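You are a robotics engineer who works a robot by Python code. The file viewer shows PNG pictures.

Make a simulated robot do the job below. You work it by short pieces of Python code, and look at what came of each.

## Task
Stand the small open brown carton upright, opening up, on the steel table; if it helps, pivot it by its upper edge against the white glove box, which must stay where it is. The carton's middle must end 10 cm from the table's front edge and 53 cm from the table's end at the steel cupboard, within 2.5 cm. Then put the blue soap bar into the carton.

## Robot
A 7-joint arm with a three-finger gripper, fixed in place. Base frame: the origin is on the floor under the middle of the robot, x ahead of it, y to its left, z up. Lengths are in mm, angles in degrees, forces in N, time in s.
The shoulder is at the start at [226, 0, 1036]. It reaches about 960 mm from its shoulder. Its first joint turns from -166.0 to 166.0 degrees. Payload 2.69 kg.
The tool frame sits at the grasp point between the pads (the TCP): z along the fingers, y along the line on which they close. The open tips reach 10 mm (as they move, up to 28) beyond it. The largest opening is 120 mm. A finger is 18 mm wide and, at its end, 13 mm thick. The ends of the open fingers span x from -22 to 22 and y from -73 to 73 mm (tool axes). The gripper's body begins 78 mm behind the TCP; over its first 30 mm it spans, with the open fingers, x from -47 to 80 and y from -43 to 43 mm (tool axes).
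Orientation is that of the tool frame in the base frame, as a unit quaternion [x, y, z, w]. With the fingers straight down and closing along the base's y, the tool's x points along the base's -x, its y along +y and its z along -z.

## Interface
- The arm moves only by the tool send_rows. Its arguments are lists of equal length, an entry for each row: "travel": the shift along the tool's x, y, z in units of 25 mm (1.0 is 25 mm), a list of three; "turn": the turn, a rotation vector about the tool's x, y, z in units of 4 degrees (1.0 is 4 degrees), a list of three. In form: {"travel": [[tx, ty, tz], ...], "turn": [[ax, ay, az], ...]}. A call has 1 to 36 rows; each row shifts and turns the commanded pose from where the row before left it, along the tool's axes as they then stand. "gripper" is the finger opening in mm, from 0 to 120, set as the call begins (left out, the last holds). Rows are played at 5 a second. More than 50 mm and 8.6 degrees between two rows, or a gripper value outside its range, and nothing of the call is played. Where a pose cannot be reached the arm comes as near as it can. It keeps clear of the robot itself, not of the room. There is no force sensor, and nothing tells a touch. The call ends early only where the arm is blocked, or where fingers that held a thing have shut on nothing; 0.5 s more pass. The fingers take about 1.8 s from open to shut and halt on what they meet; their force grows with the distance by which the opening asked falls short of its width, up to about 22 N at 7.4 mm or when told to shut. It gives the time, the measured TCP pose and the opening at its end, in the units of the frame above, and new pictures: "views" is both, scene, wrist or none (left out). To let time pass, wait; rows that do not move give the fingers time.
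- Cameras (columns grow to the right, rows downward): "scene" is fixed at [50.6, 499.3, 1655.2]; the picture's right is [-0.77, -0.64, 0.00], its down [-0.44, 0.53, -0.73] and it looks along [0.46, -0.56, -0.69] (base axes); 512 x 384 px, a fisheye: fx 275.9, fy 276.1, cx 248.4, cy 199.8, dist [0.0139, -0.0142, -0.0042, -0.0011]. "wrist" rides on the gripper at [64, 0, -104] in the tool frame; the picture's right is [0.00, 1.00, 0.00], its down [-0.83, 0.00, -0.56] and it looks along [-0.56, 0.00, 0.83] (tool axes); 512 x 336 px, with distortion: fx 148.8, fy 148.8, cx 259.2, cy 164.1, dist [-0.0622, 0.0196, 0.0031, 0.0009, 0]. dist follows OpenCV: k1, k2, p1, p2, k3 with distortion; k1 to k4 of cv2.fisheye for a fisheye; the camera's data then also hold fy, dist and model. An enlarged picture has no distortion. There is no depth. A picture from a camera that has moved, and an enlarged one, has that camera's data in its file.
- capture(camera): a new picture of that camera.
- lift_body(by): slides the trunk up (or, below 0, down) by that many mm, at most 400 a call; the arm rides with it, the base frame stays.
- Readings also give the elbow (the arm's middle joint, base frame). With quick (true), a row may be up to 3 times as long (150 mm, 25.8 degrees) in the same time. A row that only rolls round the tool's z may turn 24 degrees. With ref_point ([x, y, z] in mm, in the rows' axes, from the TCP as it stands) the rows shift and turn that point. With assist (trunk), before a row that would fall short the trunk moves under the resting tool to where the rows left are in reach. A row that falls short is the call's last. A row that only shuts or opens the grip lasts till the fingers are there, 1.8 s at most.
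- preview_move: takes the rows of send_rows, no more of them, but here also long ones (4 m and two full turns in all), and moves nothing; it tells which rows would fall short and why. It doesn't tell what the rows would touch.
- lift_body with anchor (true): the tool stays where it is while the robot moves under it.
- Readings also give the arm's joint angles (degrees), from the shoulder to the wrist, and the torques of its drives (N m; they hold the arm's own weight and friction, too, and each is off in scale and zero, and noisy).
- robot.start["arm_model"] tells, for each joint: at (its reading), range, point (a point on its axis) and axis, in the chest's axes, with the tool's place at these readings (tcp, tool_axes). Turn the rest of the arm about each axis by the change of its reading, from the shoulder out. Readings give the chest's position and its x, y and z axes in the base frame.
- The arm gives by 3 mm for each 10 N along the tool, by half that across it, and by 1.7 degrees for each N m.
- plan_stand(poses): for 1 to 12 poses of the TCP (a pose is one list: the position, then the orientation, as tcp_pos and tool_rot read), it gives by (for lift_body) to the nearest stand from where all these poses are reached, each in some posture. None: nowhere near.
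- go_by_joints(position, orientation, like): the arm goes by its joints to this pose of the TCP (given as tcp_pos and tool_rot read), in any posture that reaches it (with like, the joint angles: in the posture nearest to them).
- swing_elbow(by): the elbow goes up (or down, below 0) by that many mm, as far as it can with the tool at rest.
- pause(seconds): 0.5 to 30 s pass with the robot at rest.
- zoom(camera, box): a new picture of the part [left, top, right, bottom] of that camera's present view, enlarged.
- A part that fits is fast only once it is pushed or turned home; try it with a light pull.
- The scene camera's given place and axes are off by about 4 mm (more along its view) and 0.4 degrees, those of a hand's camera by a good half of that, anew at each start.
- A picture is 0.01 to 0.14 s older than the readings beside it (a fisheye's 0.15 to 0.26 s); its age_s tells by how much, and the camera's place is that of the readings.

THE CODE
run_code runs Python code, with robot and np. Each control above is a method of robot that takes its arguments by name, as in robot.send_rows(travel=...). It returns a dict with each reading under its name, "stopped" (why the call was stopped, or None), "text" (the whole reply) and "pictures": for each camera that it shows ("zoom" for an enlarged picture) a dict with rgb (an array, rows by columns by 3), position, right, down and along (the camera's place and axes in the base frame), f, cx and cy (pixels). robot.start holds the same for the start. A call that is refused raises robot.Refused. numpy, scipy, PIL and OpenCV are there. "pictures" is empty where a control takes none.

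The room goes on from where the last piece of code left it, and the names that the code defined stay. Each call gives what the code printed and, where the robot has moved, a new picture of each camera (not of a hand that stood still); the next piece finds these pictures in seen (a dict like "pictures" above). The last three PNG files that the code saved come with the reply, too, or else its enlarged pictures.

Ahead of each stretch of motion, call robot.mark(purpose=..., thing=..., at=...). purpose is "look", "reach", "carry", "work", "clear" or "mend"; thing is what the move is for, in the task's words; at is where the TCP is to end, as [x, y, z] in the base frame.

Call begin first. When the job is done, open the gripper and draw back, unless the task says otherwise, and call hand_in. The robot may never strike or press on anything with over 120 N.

Request:
begin()

```text
The code runs in /workdir/runs/start0.
time: 0.0
tcp_pos: [425.5, -160.5, 1200.6]
tool_rot: [-0.001, 1.0, 0.0, -0.002]
grip_width: 120.0
joint angles: [-36.4, 123.5, 39.9, 109.0, 36.0, 115.2, 78.2]
joint torques: [0.98, 8.52, -5.56, -5.81, -0.01, 0.07, 0.06]
elbow: [470.7, 152.0, 1255.9]
trunk travel left (down, up): [-613.0, 0.0]
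chest position: [126.4, -0.6, 1035.8]
chest axes: [[1.0, 0.0004, 0.0], [-0.0004, 1.0, 0.0], [0.0, 0.0, 1.0]]
at 0 s; pictures: scene, wrist
```

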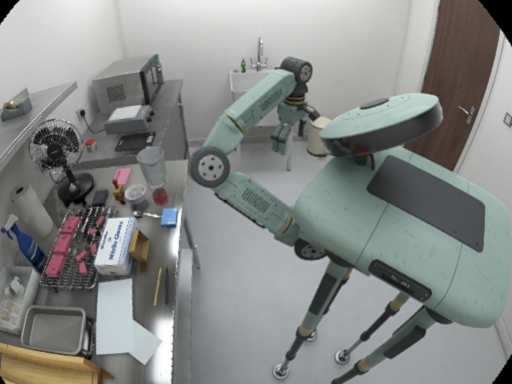

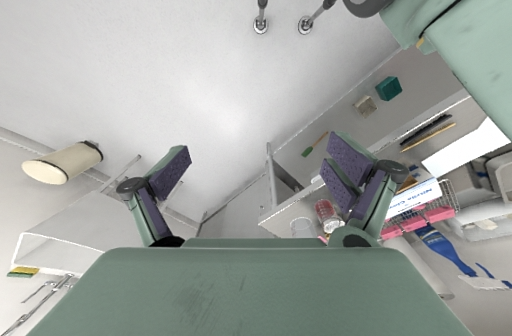

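```python
from PIL import Image
print(robot.start.keys())
print(robot.start['arm_model'])
for k,v in robot.start['pictures'].items():
    print(k,{a:b for a,b in v.items() if a!='rgb'})
z1=robot.zoom(camera='scene',box=[90,195,190,285])
z2=robot.zoom(camera='scene',box=[0,130,250,384])
z3=robot.zoom(camera='wrist',box=[300,130,512,280])
for z in (z1,z2,z3):
    print(z['text']); print({a:b for a,b in z['pictures']['zoom'].items() if a!='rgb'}, z['pictures']['zoom']['rgb'].shape)
```

```text
dict_keys(['stopped', 'text', 'time', 'tcp_pos', 'tool_rot', 'grip_width', 'joint angles', 'joint torques', 'elbow', 'trunk travel left (down, up)', 'chest position', 'chest axes', 'pictures', 'arm_model'])
{'at': [-36.36, 123.48, 39.87, 109.03, 36.02, 115.16, 78.24], 'range': [[-164.0, 164.0], [-66.0, 124.0], [-147.0, 147.0], [2.0, 147.0], [-164.0, 164.0], [-115.0, 115.0], [-172.0, 172.0]], 'point': [[100.0, 0.0, 100.0], [100.0, 0.0, 0.0], [172.5, 53.4, 59.6], [343.2, 151.0, 221.2], [345.1, 56.5, 295.9], [300.5, -160.5, 400.0], [300.3, -160.5, 330.0]], 'axis': [[0.0, 0.0, -1.0], [0.5929, -0.8053, 0.0], [0.6717, 0.4945, 0.5516], [0.7398, -0.4083, -0.5347], [-0.182, -0.8866, 0.4252], [0.9793, -0.2025, -0.0032], [-0.0031, 0.0006, -1.0]], 'slides': [False, False, False, False, False, False, False], 'tcp': [299.8, -160.4, 164.6], 'tool_axes': [[-1.0, -0.0013, 0.0031], [-0.0013, 1.0, 0.0006], [-0.0031, 0.0006, -1.0]]}
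scene {'position': array([  50.6,  499.3, 1655.2]), 'right': array([-0.7702, -0.6378,  0.    ]), 'down': array([-0.4372,  0.5279, -0.7281]), 'along': array([ 0.4644, -0.5608, -0.6854]), 'f': 275.9, 'cx': 248.4, 'cy': 199.8, 'fy': 276.1, 'dist': array([ 0.0139, -0.0142, -0.0042, -0.0011]), 'model': 'fisheye', 'age_s': 0.179}
wrist {'position': array([ 361.5, -160.8, 1305.4]), 'right': array([-0.0061,  1.    ,  0.0021]), 'down': array([0.8324, 0.004 , 0.554 ]), 'along': array([ 0.554 ,  0.0051, -0.8325]), 'f': 148.8, 'cx': 259.2, 'cy': 164.1, 'fy': 148.8, 'dist': array([-0.0622,  0.0196,  0.0031,  0.0009,  0.    ]), 'model': 'radial', 'age_s': 0.044}
4.08 times; it has an f, cx and cy of its own
{'position': array([  50.6,  499.3, 1655.2]), 'right': array([-0.7702, -0.6378,  0.    ]), 'down': array([-0.4372,  0.5279, -0.7281]), 'along': array([ 0.4644, -0.5608, -0.6854]), 'f': 1127.0, 'cx': 754.0, 'cy': 63.9, 'age_s': 0.179} (512, 512, 3)
0.74 times; it has an f, cx and cy of its own
{'position': array([  50.6,  499.3, 1655.2]), 'right': array([-0.7702, -0.6378,  0.    ]), 'down': array([-0.4372,  0.5279, -0.7281]), 'along': array([ 0.4644, -0.5608, -0.6854]), 'f': 203.8, 'cx': 436.8, 'cy': 74.7, 'age_s': 0.179} (512, 512, 3)
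2.13 times; it has an f, cx and cy of its own
{'position': array([ 361.5, -160.8, 1305.4]), 'right': array([-0.0061,  1.    ,  0.0021]), 'down': array([0.8324, 0.004 , 0.554 ]), 'along': array([ 0.554 ,  0.0051, -0.8325]), 'f': 316.6, 'cx': -58.8, 'cy': 77.0, 'age_s': 0.044} (333, 512, 3)
at 0 s; pictures: 002_zoom.png, 003_zoom.png, 004_zoom.png
```

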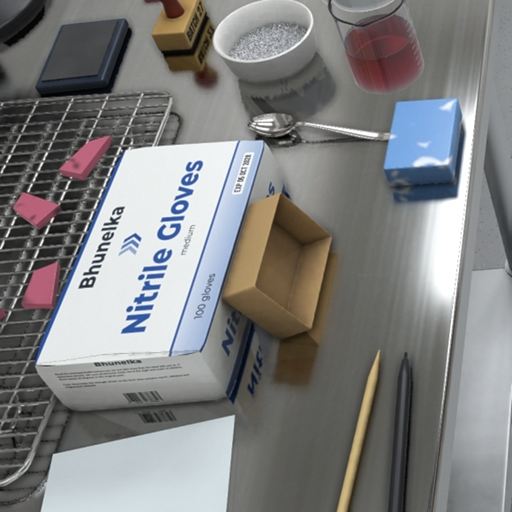

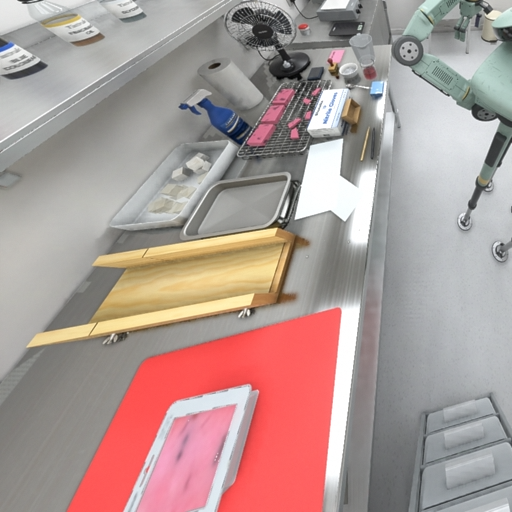

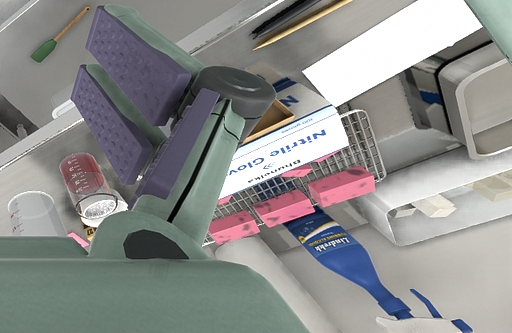

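```python
P={}
def Z(name,cam,box):
    z=robot.zoom(camera=cam,box=box); P[name]=z['pictures']['zoom']
    print(name,z['text'],{a:b for a,b in P[name].items() if a in('f','cx','cy')},P[name]['rgb'].shape)
    return P[name]
P['z1']=z1['pictures']['zoom'];P['z2']=z2['pictures']['zoom'];P['z3']=z3['pictures']['zoom']
Z('sc','scene',[118,222,162,268])
Z('ss','scene',[145,190,195,240])
Z('se','scene',[90,110,210,210])
```

```text
sc 6.92 times; it has an f, cx and cy of its own {'f': 1910.0, 'cx': 1063.3, 'cy': -83.8} (512, 512, 3)
ss 6.92 times; it has an f, cx and cy of its own {'f': 1910.0, 'cx': 820.8, 'cy': 144.4} (512, 512, 3)
se 3.49 times; it has an f, cx and cy of its own {'f': 962.6, 'cx': 646.7, 'cy': 419.2} (512, 512, 3)
at 0 s; pictures: 005_zoom.png, 006_zoom.png, 007_zoom.png
```

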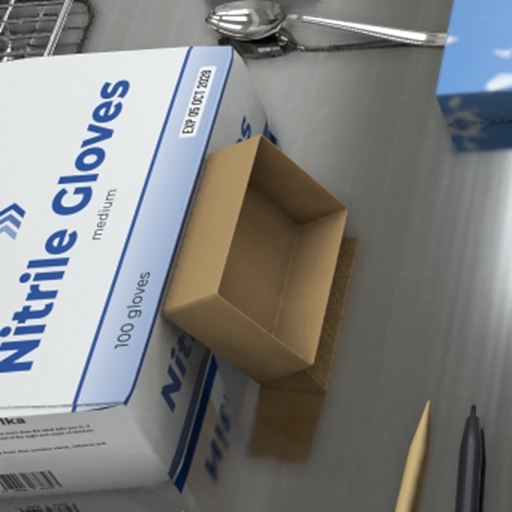

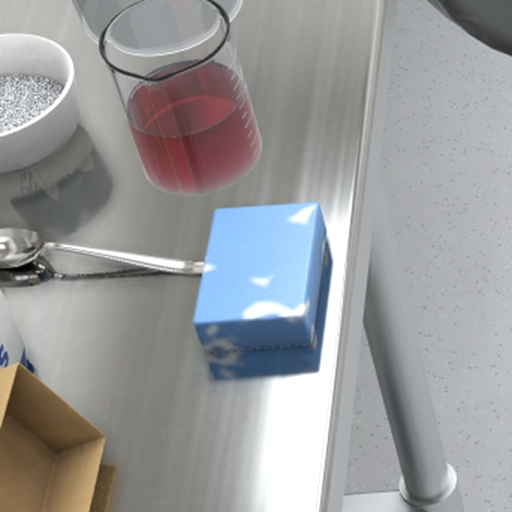

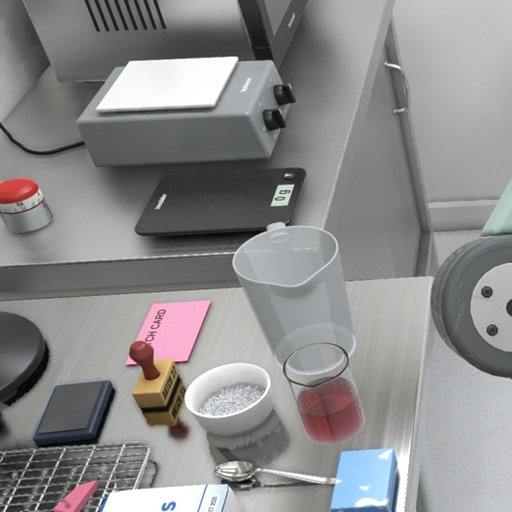

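```python
Z('w1','wrist',[370,140,480,240])
Z('w2','wrist',[245,140,355,245])
Z('w3','wrist',[400,90,512,200])
```

```text
w1 3.18 times; it has an f, cx and cy of its own {'f': 473.0, 'cx': -288.6, 'cy': 82.9} (333, 512, 3)
w2 3.08 times; it has an f, cx and cy of its own {'f': 458.1, 'cx': 126.1, 'cy': 76.8} (333, 512, 3)
w3 2.88 times; it has an f, cx and cy of its own {'f': 429.1, 'cx': -323.1, 'cy': 226.2} (333, 512, 3)
at 0 s; pictures: 008_zoom.png, 009_zoom.png, 010_zoom.png
```

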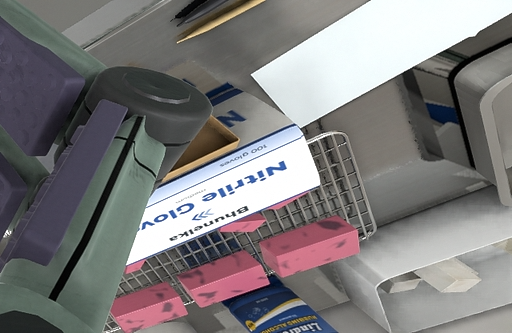

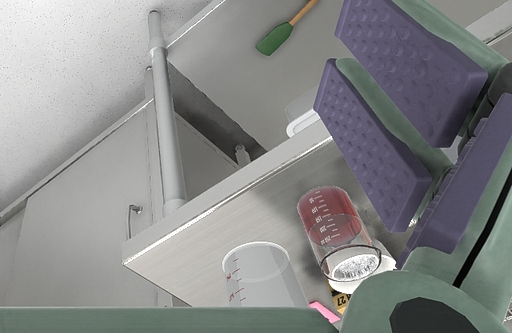

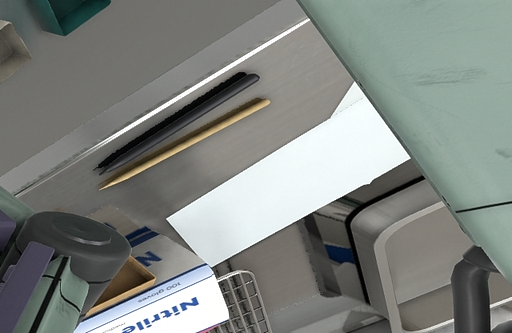

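```python
np.set_printoptions(precision=1,suppress=True)
def ray(p,u,v):
    if isinstance(p,str): p=P[p]
    d=np.array(p['right'])*(u-p['cx'])/p['f']+np.array(p['down'])*(v-p['cy'])/p['f']+np.array(p['along'])
    return np.array(p['position'],float),d/np.linalg.norm(d)
def tri(*obs):
    A=np.zeros((3,3));b=np.zeros(3);rs=[ray(*o) for o in obs]
    for o,d in rs:
        M=np.eye(3)-np.outer(d,d);A+=M;b+=M@o
    x=np.linalg.solve(A,b)
    return x,[round(float(np.linalg.norm(np.cross(x-o,d))),1) for o,d in rs]
def onz(p,u,v,z):
    o,d=ray(p,u,v);return o+d*(z-o[2])/d[2]
def proj(p,X):
    if isinstance(p,str): p=P[p]
    d=np.array(X)-p['position'];w=d@p['along']
    return np.array([d@p['right']/w*p['f']+p['cx'],d@p['down']/w*p['f']+p['cy']]).T
print('corner',tri(('se',432,277),('w2',123,263)))
print('paper',tri(('z1',235,415),('w1',250,74)))
print('tip',tri(('sc',429,401),('w3',100,188)))
print('gb',tri(('sc',125,403),('w1',301,125)))
print('gb2',tri(('z1',36,363),('w1',320,185)))
print('carton top front',tri(('sc',218,293),('w1',238,139)))
print('carton top back',tri(('sc',164,313),('w1',240,149)))
```

```text
corner (array([ 982.1, -161.1,  885. ]), [1.7, 1.7])
paper (array([627.9, 412.5, 884. ]), [0.0, 0.0])
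tip (array([587. , 309.8, 887.9]), [0.6, 0.6])
gb (array([643. , 407.9, 950.5]), [0.5, 0.5])
gb2 (array([725.5, 487.7, 948.9]), [0.3, 0.3])
carton top front (array([657.6, 352. , 955.1]), [0.1, 0.1])
carton top back (array([675. , 371.6, 947.7]), [1.4, 1.4])
at 0 s; pictures: none, as the robot has not moved
```

```python
zt=884.5
def show(name,box,scale,fn,marks=None):
    from PIL import ImageDraw
    im=Image.fromarray(np.asarray(P[name]['rgb']).astype(np.uint8)).crop(box)
    im=im.resize((im.width*scale,im.height*scale),Image.BICUBIC)
    d=ImageDraw.Draw(im)
    for m in (marks or []):
        x=(m[0]+.5-box[0])*scale;y=(m[1]+.5-box[1])*scale
        d.ellipse([x-3,y-3,x+3,y+3],outline='red')
    im.save(fn)
for n,u,v in [('se',432,277),('se',0,301),('se',230,288),('se',412,512),('ss',384,0),('ss',327,512),('z1',438,512),('z1',497,0),('z2',338,512)]:
    print(n,u,v,onz(n,u,v,zt))
for n,u,v in [('w2',123,263),('w2',330,140),('w2',191,306),('w3',310,20),('w3',20,193)]:
    print(n,u,v,onz(n,u,v,zt))
print('carton base', onz('sc',261,384,zt))
show('sc',(140,110,380,470),3,'a.png')
```

```text
se 432 277 [ 985.3 -162.9  884.5]
se 0 301 [1389.7  244.4  884.5]
se 230 288 [1177.9   30.4  884.5]
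se 412 512 [672.8 137.8 884.5]
ss 384 0 [874.2 -56.8 884.5]
ss 327 512 [591.5 224.5 884.5]
z1 438 512 [451.  363.3 884.5]
z1 497 0 [846.1 -33.5 884.5]
z2 338 512 [ 16.2 801.4 884.5]
w2 123 263 [ 979.9 -160.8  884.5]
w2 330 140 [732.8  90.4 884.5]
w2 191 306 [1096.8  -48.   884.5]
w3 310 20 [417.2 407.2 884.5]
w3 20 193 [595.  226.7 884.5]
carton base [658.1 353.3 884.5]
at 0 s; pictures: a.png
```

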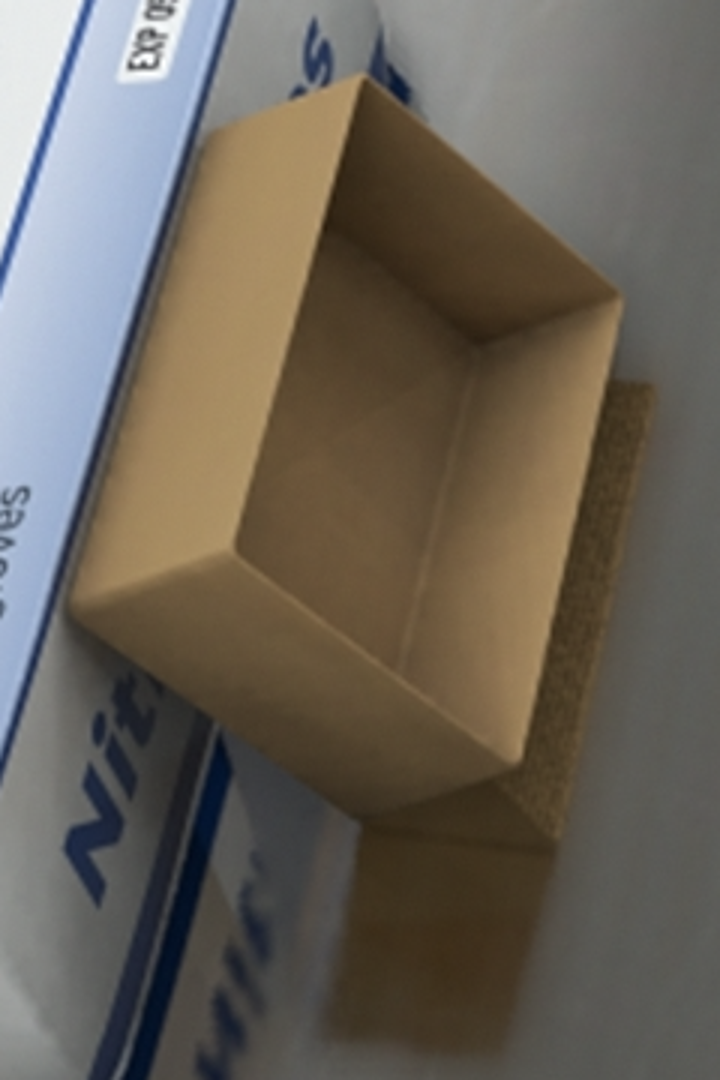

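```python
from scipy.optimize import least_squares
from scipy.spatial.transform import Rotation as R
C0=np.array([983,-162,0.]);es=np.array([-1,1,0])/2**.5;ed=np.array([1,1,0])/2**.5;ez=np.array([0,0,1.])
def T(X): X=np.array(X)-C0; return np.array([X@es,X@ed,X@ez-zt]).T
def B(s,d,h): return C0+s*es+d*ed+(h+zt)*ez
def px(x,y): return (140+x/3-.5,110+y/3-.5)
# local: a along s (0 near .. -L), b along floor (0..W), c up the wall (0..H)
obs=[((0,0,0),'sc',px(360,823)),((0,1,0),'sc',px(70,608)),((0,1,1),'sc',px(232,547)),((0,0,1),'sc',px(522,768)),
((1,0,1),'sc',px(623,295)),((1,1,1),'sc',px(362,72)),((1,1,0),'sc',px(204,135)),((0,1,1),'w1',(238,139)),((0,1,0),'w1',(240,149))]
def cpt(p,i):
    s,d,yaw,t,L,W,H=p
    u=-es*np.cos(yaw)+ed*np.sin(yaw); n=ed*np.cos(yaw)+es*np.sin(yaw)
    b=n*np.cos(t)+ez*np.sin(t); c=-n*np.sin(t)+ez*np.cos(t)
    return B(s,d,0)+u*L*i[0]+b*W*i[1]+c*H*i[2]
def mir(X): X=X.copy();X[2]=2*zt-X[2];return X
def res(p):
    r=[proj(n,cpt(p,i))-uv for i,n,uv in obs[:-1]]
    r+=[proj('sc',mir(cpt(p,(0,0,1))))-px(560,848),proj('sc',mir(cpt(p,(1,0,1))))-px(655,382)]
    return np.concatenate(r)
o=least_squares(res,[594,135,0,1,90,65,35]);pc=o.x
print(o.x,np.degrees(o.x[2:4]),o.fun)
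for i in [(a,b,c) for a in(0,1) for b in (0,1) for c in (0,1)]: print(i,T(cpt(pc,i)))
print('glove top',[T(onz(*a,950)) for a in [('sc',125,403),('sc',232,46),('z1',36,363),('z1',124,148)]])
print('glove bottom',[T(onz(*a,zt)) for a in [('sc',170,481),('sc',268,128),('z1',58,408)]])
print('soap bottom',[T(onz(*a,zt)) for a in [('ss',204,350),('ss',312,343),('ss',327,238)]])
for h in (20,24,28): print('soap top',h,[T(onz(*a,zt+h)) for a in [('ss',194,322),('ss',305,315),('ss',320,203),('ss',215,209)]])
print('spoon',[T(onz(*a,zt+5)) for a in [('ss',205,268),('sc',208,18)]])
print('beaker',T(onz('ss',200,150,zt)))
print('sticks',T(onz('sc',429,401,zt+3)),T(onz('sc',473,404,zt+3)))
print('paper',T(onz('z1',235,415,zt)))
```

```text
[593.8 135.3   0.    1.2  91.4  65.2  29.7] [ 0.4 67.2] [ 0.2 -0.4 -0.5  0.5  0.9  0.3 -0.5 -1.1 -0.6  0.4 -0.3  0.4  0.7 -0.5
  1.3  0.6 -0.  -0.1  0.5 -0.2]
(0, 0, 0) [593.8 135.3   0. ]
(0, 0, 1) [593.6 107.9  11.5]
(0, 1, 0) [594.  160.6  60.1]
(0, 1, 1) [593.8 133.2  71.6]
(1, 0, 0) [502.4 136.    0. ]
(1, 0, 1) [502.2 108.6  11.5]
(1, 1, 0) [502.6 161.3  60.1]
(1, 1, 1) [502.4 133.9  71.6]
glove top [array([643.6, 162.4,  65.5]), array([436.7, 162.9,  65.5]), array([642.6, 276.3,  65.5]), array([434.5, 278.5,  65.5])]
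glove bottom [array([641.8, 164.6,   0. ]), array([434.6, 163.9,   0. ]), array([639.2, 289.1,   0. ])]
soap bottom [array([439. ,  70.9,   0. ]), array([439.5,  14.6,   0. ]), array([362. ,  13.9,  -0. ])]
soap top 20 [array([436.9,  72. ,  20. ]), array([437.4,  14.8,  20. ]), array([354.2,  15. ,  20. ]), array([353.5,  72.4,  20. ])]
soap top 24 [array([440.6,  70.6,  24. ]), array([441.1,  13.7,  24. ]), array([358.3,  13.9,  24. ]), array([357.6,  71. ,  24. ])]
soap top 28 [array([444.3,  69.2,  28. ]), array([444.8,  12.6,  28. ]), array([362.4,  12.8,  28. ]), array([361.7,  69.6,  28. ])]
spoon [array([383.8,  76.9,   5. ]), array([354.6, 211.2,   5. ])]
beaker [282.4  94.8   0. ]
sticks [612.8  54.2   3. ] [616.3  33.8   3. ]
paper [657.7 155.    0. ]
at 0 s; pictures: none, as the robot has not moved
```

```python
Z('g','scene',[255,85,335,165])
Z('g2','scene',[180,50,340,270])
Z('wf','wrist',[110,110,410,260])
am=robot.start['arm_model']
q0=np.array(am['at']);pts=np.array(am['point']);axs=np.array(am['axis']);rng=np.array(am['range'])
axs=axs/np.linalg.norm(axs,axis=1)[:,None]
def fk(q,chest=np.array([126.4,-.6,1035.8])):
    Rm=np.eye(3);t=np.zeros(3);J=[]
    for i in range(7):
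        J.append(Rm@pts[i]+t+chest)
        Ri=R.from_rotvec(axs[i]*np.radians(q[i]-q0[i])).as_matrix()
        t=t+Rm@(pts[i]-Ri@pts[i]);Rm=Rm@Ri
    return Rm@np.array(am['tcp'])+t+chest,Rm@np.array(am['tool_axes']).T,np.array(J)
print(fk(q0))
print(T(robot.start['tcp_pos']),T([226,0,1036]),T(robot.start['elbow']))
```

```text
g 5.62 times; it has an f, cx and cy of its own {'f': 1550.9, 'cx': -30.1, 'cy': 708.0} (512, 512, 3)
g2 2.07 times; it has an f, cx and cy of its own {'f': 570.9, 'cx': 226.5, 'cy': 358.0} (512, 512, 3)
wf 1.62 times; it has an f, cx and cy of its own {'f': 241.3, 'cx': 255.3, 'cy': 132.1} (333, 512, 3)
(array([ 426.2, -161. , 1200.4]), array([[-1., -0., -0.],
       [-0.,  1.,  0.],
       [ 0.,  0., -1.]]), array([[ 226.4,   -0.6, 1135.8],
       [ 226.4,   -0.6, 1035.8],
       [ 298.9,   52.8, 1095.4],
       [ 469.6,  150.4, 1257. ],
       [ 471.5,   55.9, 1331.7],
       [ 426.9, -161.1, 1435.8],
       [ 426.7, -161.1, 1365.8]]))
[ 395.3 -393.2  316.1] [ 649.8 -420.7  151.5] [ 584.3 -140.2  371.4]
at 0 s; pictures: 011_zoom.png, 012_zoom.png, 013_zoom.png
```

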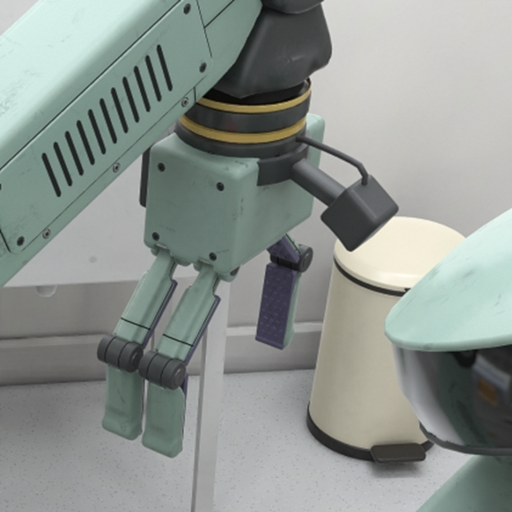

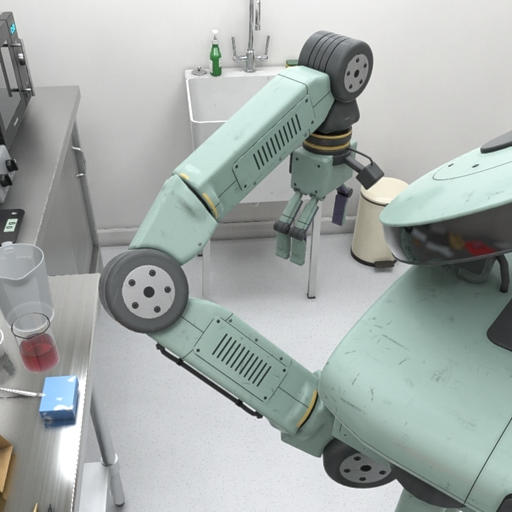

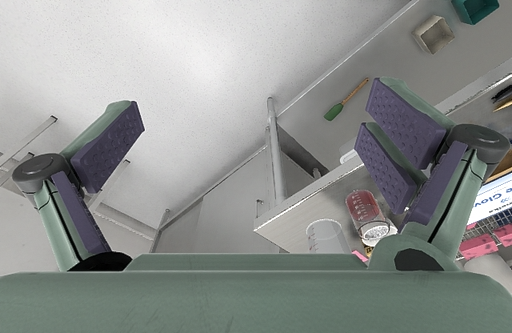

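```python
def Rt(a,yaw=0,flip=False):
    a=np.radians(a);z=ed*np.sin(a)-ez*np.cos(a);y=es*(-1 if flip else 1);x=np.cross(y,z)
    return R.from_rotvec(ez*np.radians(yaw))*R.from_matrix(np.array([x,y,z]).T)
def ik(p,r,qs,chest=np.array([126.4,-.6,1035.8]),w=.02):
    def f(q):
        t,M,_=fk(q,chest)
        return np.r_[t-p,200*(R.from_matrix(M)*r.inv()).as_rotvec(),w*(q-qs)]
    o=least_squares(f,np.clip(qs,rng[:,0]+.01,rng[:,1]-.01),bounds=(rng[:,0],rng[:,1]))
    return o.x,np.linalg.norm(o.fun[:6])
def rows(p0,r0,poses):
    tr=[];tu=[]
    for p,r in poses:
        tr.append((r0.inv().apply(p-p0)/25).tolist());tu.append((np.degrees((r0.inv()*r).as_rotvec())/4).tolist());p0,r0=p,r
    return dict(travel=tr,turn=tu)
def lin(p0,r0,p1,r1,n,ease=False):
    rv=(r1*r0.inv()).as_rotvec();ts=np.arange(1,n+1)/n
    if ease: ts=.5*ts+.5*(3*ts**2-2*ts**3)
    return [(p0+(p1-p0)*t,R.from_rotvec(rv*t)*r0) for t in ts]
p_s=np.array(robot.start['tcp_pos']);r_s=R.from_quat(robot.start['tool_rot'])
for a in (45,52,60):
    way=[(B(548,134,38)-Rt(a).apply([0,0,110]),Rt(a)),(B(548,134,38),Rt(a)),(B(530,100,22),Rt(a-67)),(B(398,42,130),Rt(0)),(B(398,42,35),Rt(0))]
    q=q0;p,r=p_s,r_s
    for w in way:
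        e=0
        for pp,rr in lin(p,r,*w,8):
            q,e1=ik(pp,rr,q);e=max(e,e1)
        p,r=w;print(a,q,round(e,1),T(fk(q)[2][3]))
    print(robot.preview_move(**rows(p_s,r_s,way))['text'])
# finger geometry
def tool_on_y(name,u,v,y,p,r):
    o,d=ray(name,u,v);o=r.inv().apply(o-p);d=r.inv().apply(d);return o+d*(y-o[1])/d[1]
for u,v,y in [(135,101,-60),(144,129,-60),(376,78,60),(366,110,60),(362,123,60),(355,148,60)]: print(tool_on_y('wf',u,v,y,p_s,r_s))
for u,v,y in [(352,250,14),(398,208,-14),(321,215,14),(368,178,-14),(368,222,14),(235,280,43),(145,245,43),(150,143,43),(240,175,43)]: print('g',tool_on_y('g',u,v,y,p_s,r_s))
```

```text
45 [-92.5  92.3  67.1 133.  118.   99.3 101.8] 0.0 [ 892.  -154.3  179.5]
45 [-91.1  86.7  79.6 123.1 130.6  88.4 106.6] 0.0 [ 884.6 -146.6  137.2]
45 [-69.2  92.6  79.6  71.1  73.3 115.  127.5] 0.0 [764.9 -78.9 174.2]
45 [-62.1 104.3  72.8  87.6  75.8 107.3 105.1] 0.0 [718.6 -79.9 250.4]
45 [-64.3  97.   79.1  94.6  82.  100.2 103.2] 0.0 [734.1 -72.9 201.8]
every row is in reach
52 [-94.4  91.6  71.  139.3 127.1  98.   97.6] 0.0 [ 900.5 -161.6  173.1]
52 [-92.8  86.9  83.1 127.  139.2  86.1 102.5] 0.0 [ 892.  -153.2  136. ]
52 [-71.4  88.6  73.3  78.6  81.9 115.  124.1] 0.0 [778.8 -83.2 152.7]
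52 [-60.2  99.3  67.6  87.6  81.  112.5 104. ] 0.0 [710.4 -71.5 222.6]
52 [-62.9  91.4  73.9  94.6  87.2 105.9 102.7] 0.0 [727.6 -68.2 170.1]
every row is in reach
60 [-96.3  92.7  78.  145.4 138.9  96.5  91.5] 2.2 [ 908.  -169.3  175.3]
60 [-94.2  88.9  88.7 130.5 149.6  83.4  95.9] 0.0 [ 898.5 -158.8  144.9]
60 [-75.2  90.4  75.   86.7  84.3 108.7 121.7] 0.0 [800.7 -92.6 163. ]
60 [-60.9 101.   69.4  87.6  79.2 110.7 104.3] 0.0 [713.6 -74.2 232. ]
60 [-63.4  93.3  75.7  94.6  85.4 104.  102.8] 0.0 [730.2 -69.6 180.8]
would fall short: row 1 (row 1: joint 4 at its end (1 is at the shoulder); short by 104.0 mm and 15.0 degrees; another posture of the arm reaches the last pose; with assist the robot looks for a place from which the rows are in reach)
[  9.7 -60.    4.6]
[ -7.3 -60.    5.1]
[20.3 60.   9.4]
[ 2.1 60.  10. ]
[-6.3 60.  10.2]
[-23.6  60.    9.8]
g [  76.8   14.  -106.6]
g [  83.6  -14.  -119.4]
g [  57.9   14.  -118.5]
g [  65.6  -14.  -129.2]
g [  82.3   14.  -122.4]
g [ 32.2  43.  -88. ]
g [-21.2  43.  -89.5]
g [ -22.9   43.  -141.4]
g [  28.    43.  -139.9]
at 0 s; pictures: scene, wrist
```

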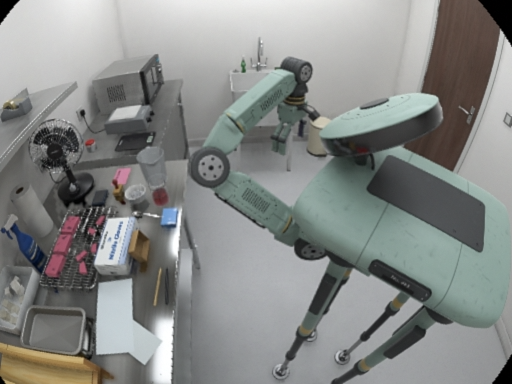

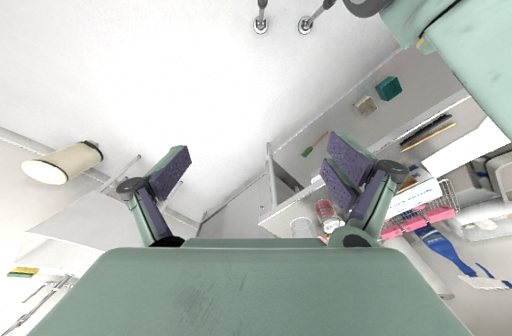

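```python
cur=dict(p=p_s,r=r_s)
def go(poses,gripper=None,views='none',check=True):
    rw=rows(cur['p'],cur['r'],poses)
    if check:
        t=robot.preview_move(**rw)['text']
        if 'every row is in reach' not in t: print(t);raise Exception('unreachable')
    kw={} if gripper is None else dict(gripper=gripper)
    if views!='none': kw['views']=views
    o=robot.send_rows(**rw,**kw)
    cur['p'],cur['r']=poses[-1];cur['o']=o
    cur['mp']=np.array(o['tcp_pos']);cur['mr']=R.from_quat(o['tool_rot'])
    print(o['text']);print('stopped',o['stopped'],'T',T(cur['mp']),'err',cur['mp']-cur['p'],np.degrees((cur['mr']*cur['r'].inv()).as_rotvec()),'elbow',T(o['elbow']))
    return o
A=53
pg=cpt(pc,(.5,.52,1));rg=Rt(A,.4)
pre=pg-rg.apply([0,0,80]);print(T(pg),T(pre))
path=lin(p_s,r_s,pre,rg,16,True)
q=q0
for pp,rr in path:
    q,e=ik(pp,rr,q);print(T(pp),q,round(e,1))
robot.mark(purpose='reach',thing='small open brown carton',at=pg.tolist())
o=go(path)
```

```text
[548.  121.4  42.8] [547.6  57.5  90.9]
[ 400.9 -376.5  307.8] [-40.4 123.1  39.2 111.4  37.  115.   79.4] 0.0
[ 408.1 -355.3  297.2] [-44.9 122.2  38.4 114.3  38.8 115.   80.8] 0.0
[ 416.6 -330.1  284.6] [-49.9 120.8  37.8 117.5  41.4 115.   82.4] 0.0
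[ 426.2 -301.6  270.4] [-55.1 119.   37.4 121.1  45.  115.   84.1] 0.0
[ 436.7 -270.5  254.8] [-60.2 116.7  37.4 124.8  49.5 115.   85.9] 0.0
[ 447.9 -237.3  238.3] [-65.  113.8  38.1 128.5  55.1 115.   87.7] 0.0
[ 459.6 -202.9  221.1] [-69.4 110.4  39.4 132.   61.8 115.   89.6] 0.0
[ 471.4 -167.8  203.5] [-73.4 106.8  41.6 135.2  69.6 114.9  91.5] 0.0
[ 483.3 -132.7  186. ] [-77.4 103.2  44.7 137.9  78.2 114.   93.7] 0.0
[494.9 -98.3 168.8] [-81.4 100.1  48.7 139.9  87.3 112.2  95.8] 0.0
[506.1 -65.1 152.2] [-85.   97.5  53.3 141.2  96.5 109.7  97.5] 0.0
[516.6 -34.  136.7] [-88.1  95.3  58.3 141.8 105.3 106.9  98.5] 0.0
[526.3  -5.5 122.4] [-90.6  93.6  63.2 141.6 113.6 103.9  98.8] 0.0
[534.8  19.7 109.8] [-92.3  92.1  67.6 140.9 120.8 101.2  98.6] 0.0
[542.   40.9  99.2] [-93.5  91.   71.4 139.9 126.9  98.9  98.1] 0.0
[547.6  57.5  90.9] [-94.2  90.1  74.2 138.9 131.5  97.1  97.5] 0.0
time: 3.6
tcp_pos: [636.7, 267.6, 976.3]
tool_rot: [-0.345, 0.825, 0.175, 0.413]
grip_width: 120.0
joint angles: [-96.4, 99.4, 77.5, 138.8, 127.6, 89.9, 91.5]
joint torques: [0.71, 11.41, -8.34, -2.18, 1.31, -0.02, 0.09]
elbow: [224.5, 355.8, 1100.0]
joints allow a turn about the tool's z of: [50.0, -290.0]
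trunk travel left (down, up): [-613.0, 0.0]
chest position: [126.3, -0.8, 1035.7]
chest axes: [[1.0, 0.0, 0.0001], [0.0, 1.0, 0.0001], [-0.0001, -0.0001, 1.0]]
stopped None T [548.6  58.9  91.8] err [0.2 1.7 0.9] [ 0.3 -0.   0.1] elbow [ 902.5 -170.2  215.5]
at 4 s; pictures: scene, wrist
```

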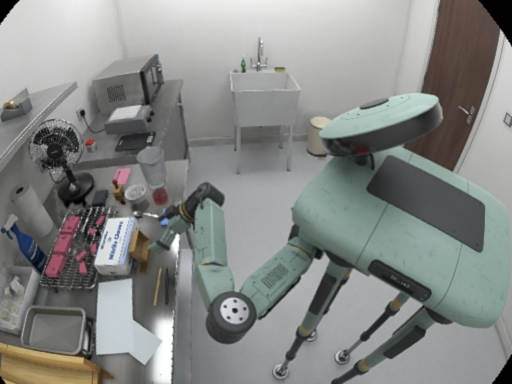

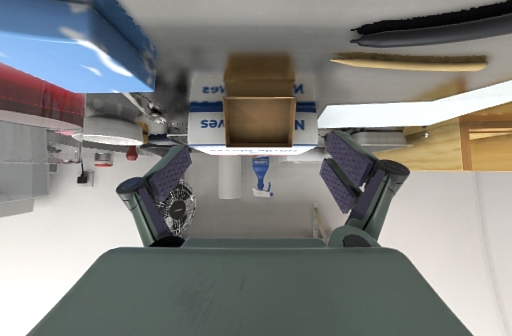

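```python
Z('wc','wrist',[205,75,315,160])
Z('ws','wrist',[60,0,200,130])
Z('sg','scene',[125,190,215,280])
pre_m=(cur['mp'].copy(),cur['mr'])
idx=[(a,b,c) for a in(0,1) for b in (0,1) for c in (0,1)]
for i in idx: print(i,proj('wc',cpt(pc,i)))
show('wc',(0,0,512,333),2,'a.png',[proj('wc',cpt(pc,i)) for i in idx])
show('ws',(0,0,512,333),2,'b.png',[proj('ws',B(s,d,h)) for s in (357,439.5) for d in (14,71) for h in (0,22.5)])
show('sg',(0,0,512,512),2,'c.png',[proj('sg',cur['mp']+cur['mr'].apply(x)) for x in ([22,73,10],[-22,73,10],[-22,60,10],[9,-60,10],[-9,-60,10],[-9,-73,10])])
print(T(P['wc']['position']))
```

```text
wc 3.77 times; it has an f, cx and cy of its own {'f': 561.7, 'cx': 253.2, 'cy': 348.1} (333, 512, 3)
ws 2.37 times; it has an f, cx and cy of its own {'f': 353.3, 'cx': 576.4, 'cy': 415.2} (333, 512, 3)
sg 4.99 times; it has an f, cx and cy of its own {'f': 1378.1, 'cx': 679.6, 'cy': 61.4} (512, 512, 3)
(0, 0, 0) [378.3  89.8]
(0, 0, 1) [398.2  80.9]
(0, 1, 0) [365.9 267. ]
(0, 1, 1) [381.9 284. ]
(1, 0, 0) [127.2  89.5]
(1, 0, 1) [107.5  80.6]
(1, 1, 0) [139.3 266.9]
(1, 1, 1) [123.5 283.9]
[546.3 -63.6 104.8]
at 4 s; pictures: a.png, b.png, c.png
```

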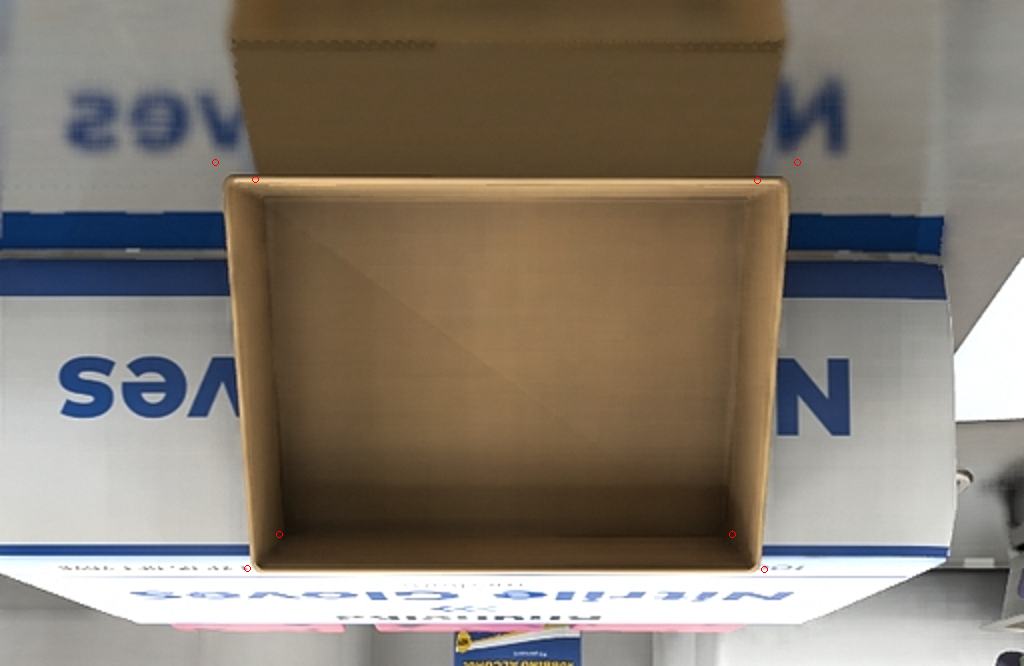

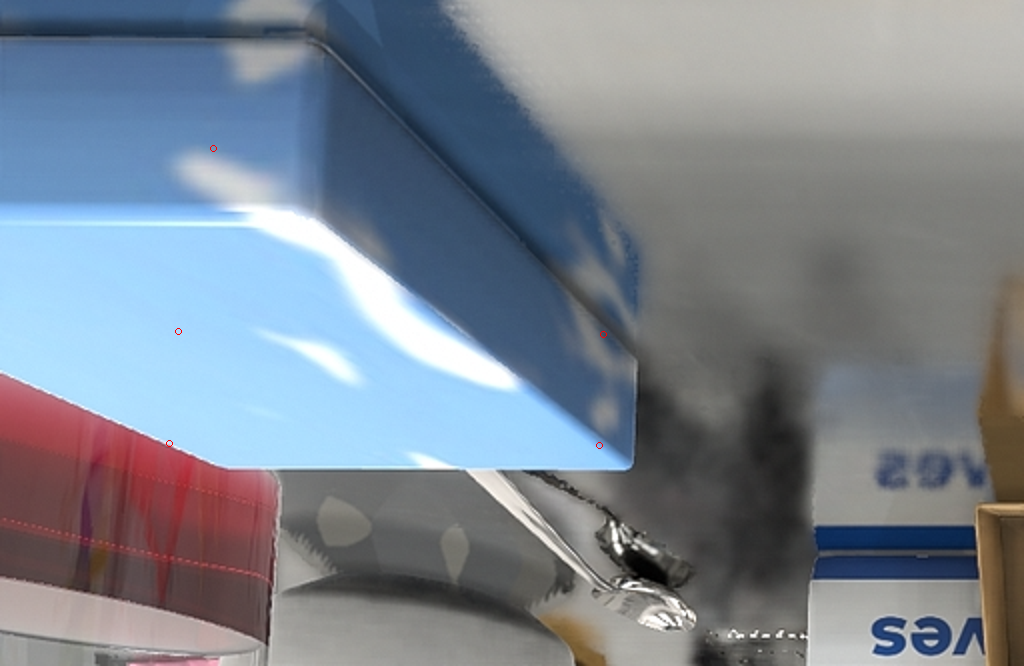

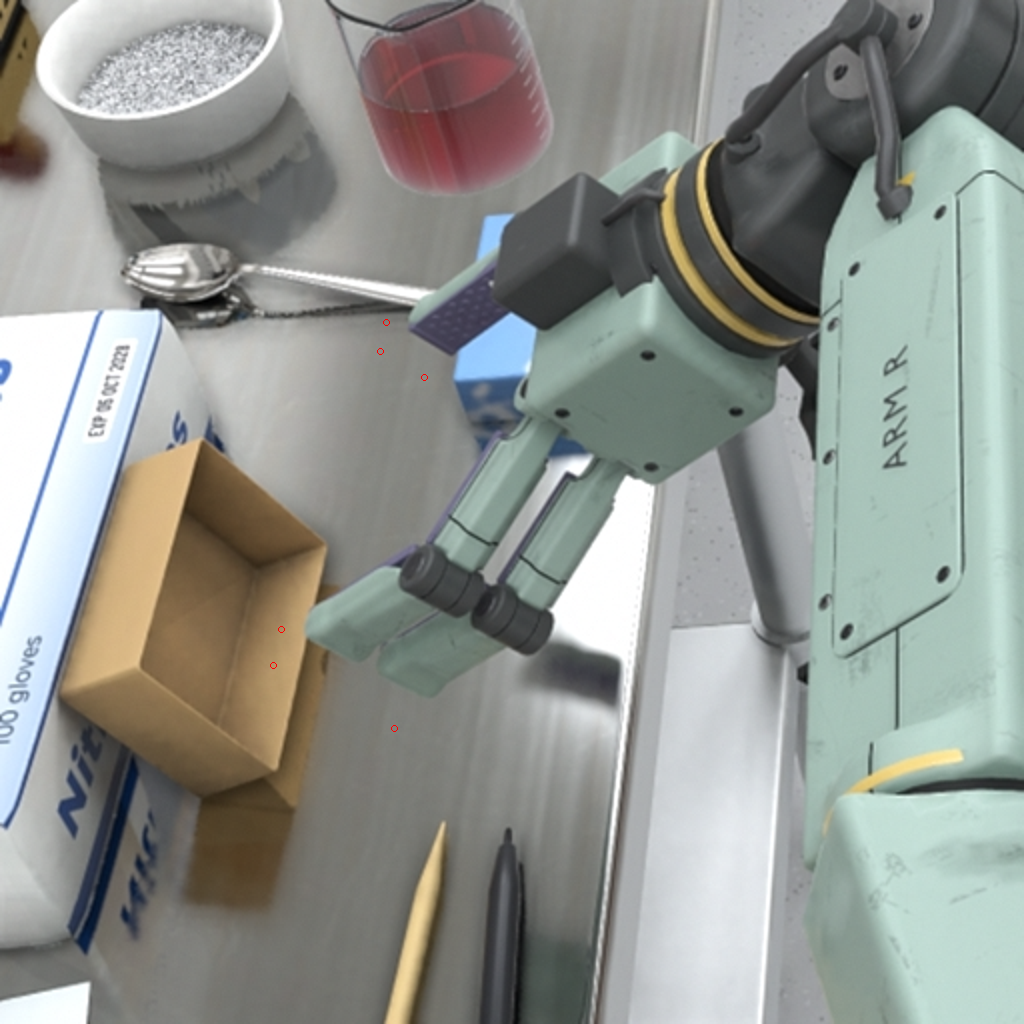

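```python
Z('wr','wrist',[290,10,400,165])
Z('wf2','wrist',[300,115,400,215])
Z('wf1','wrist',[120,125,220,225])
show('wr',(0,0,512,333),2,'a.png')
show('wf2',(0,0,512,333),2,'b.png')
show('wf1',(0,0,512,333),2,'c.png')
```

```text
wr 2.02 times; it has an f, cx and cy of its own {'f': 300.6, 'cx': 75.3, 'cy': 330.9} (333, 512, 3)
wf2 3.18 times; it has an f, cx and cy of its own {'f': 473.9, 'cx': -43.9, 'cy': 165.3} (333, 512, 3)
wf1 3.18 times; it has an f, cx and cy of its own {'f': 472.6, 'cx': 550.7, 'cy': 131.9} (333, 512, 3)
at 4 s; pictures: a.png, b.png, c.png
```

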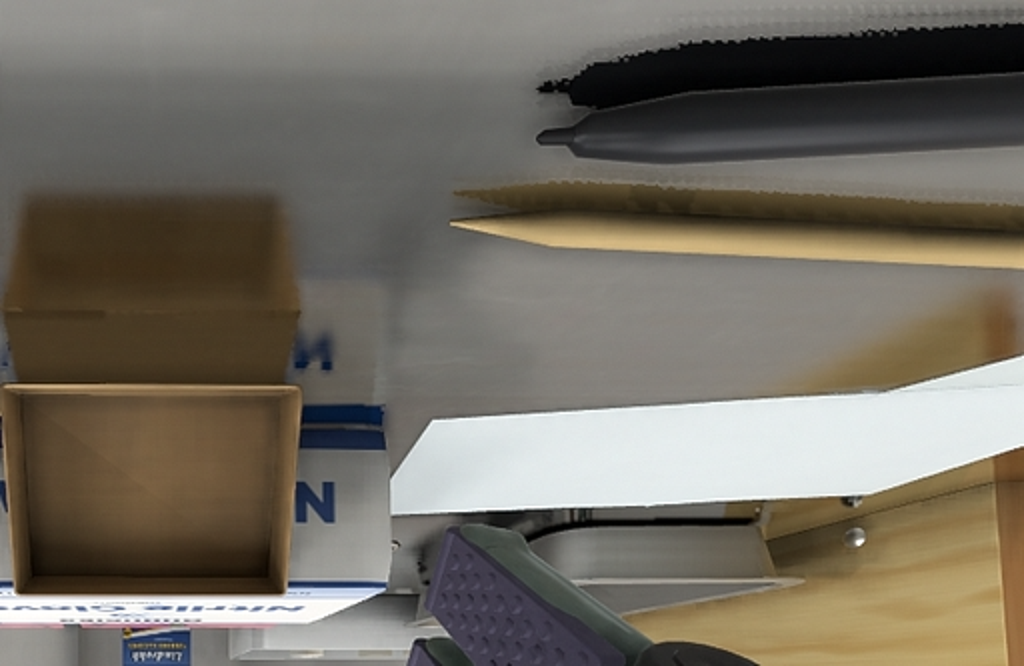

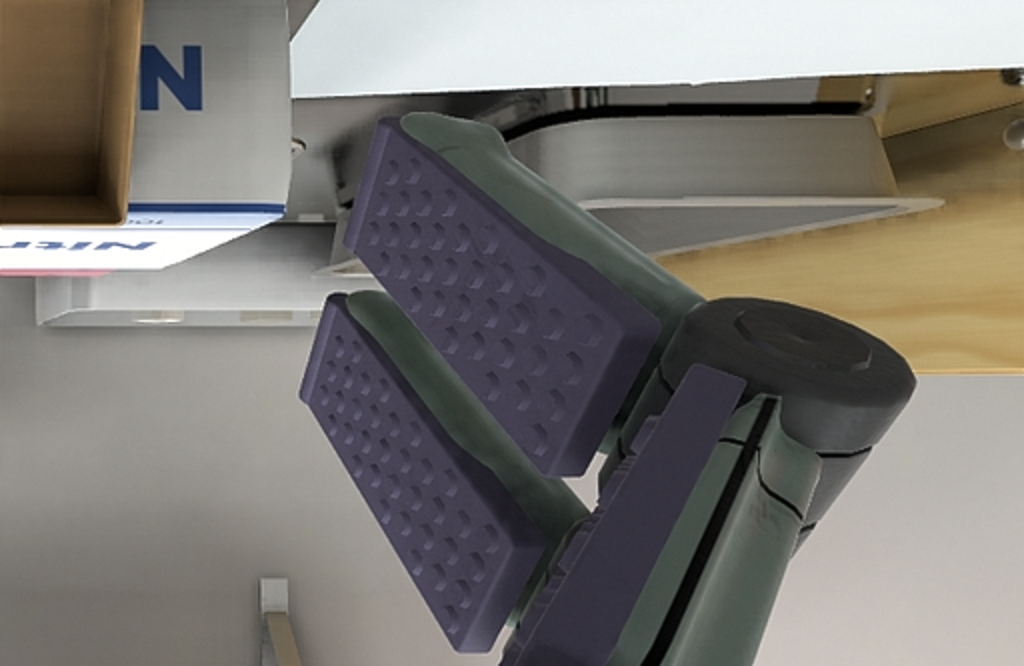

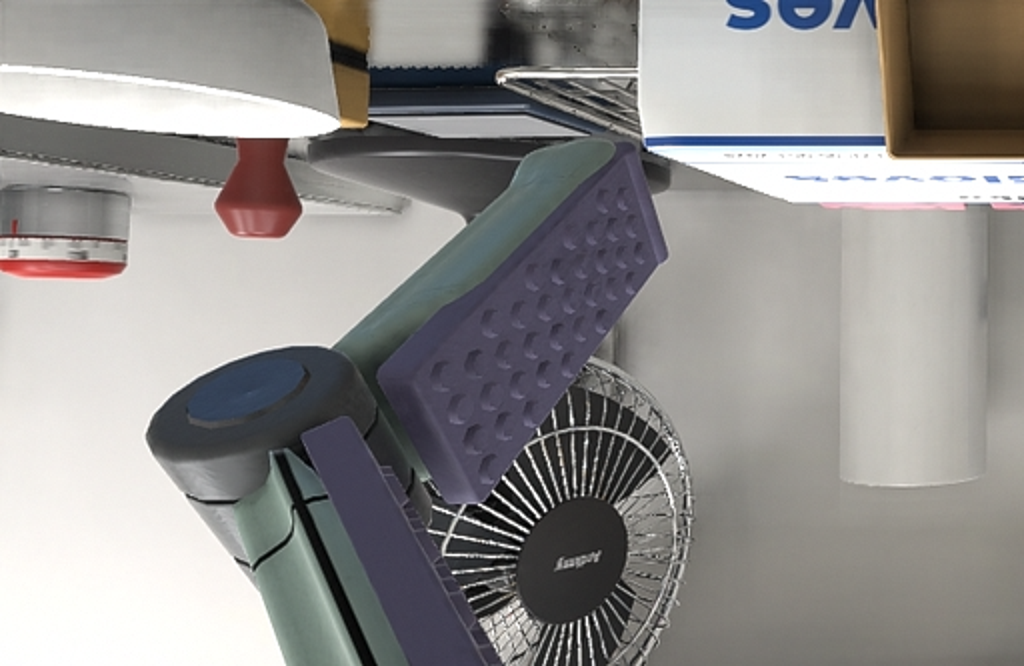

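```python
Z('wg','wrist',[180,75,330,170])
show('wg',(0,0,512,333),2,'a.png')
show('g',(80,230,330,480),4,'b.png')
show('sg',(130,110,380,360),4,'c.png')
```

```text
wg 3.29 times; it has an f, cx and cy of its own {'f': 489.2, 'cx': 271.0, 'cy': 309.5} (333, 512, 3)
at 4 s; pictures: a.png, b.png, c.png
```

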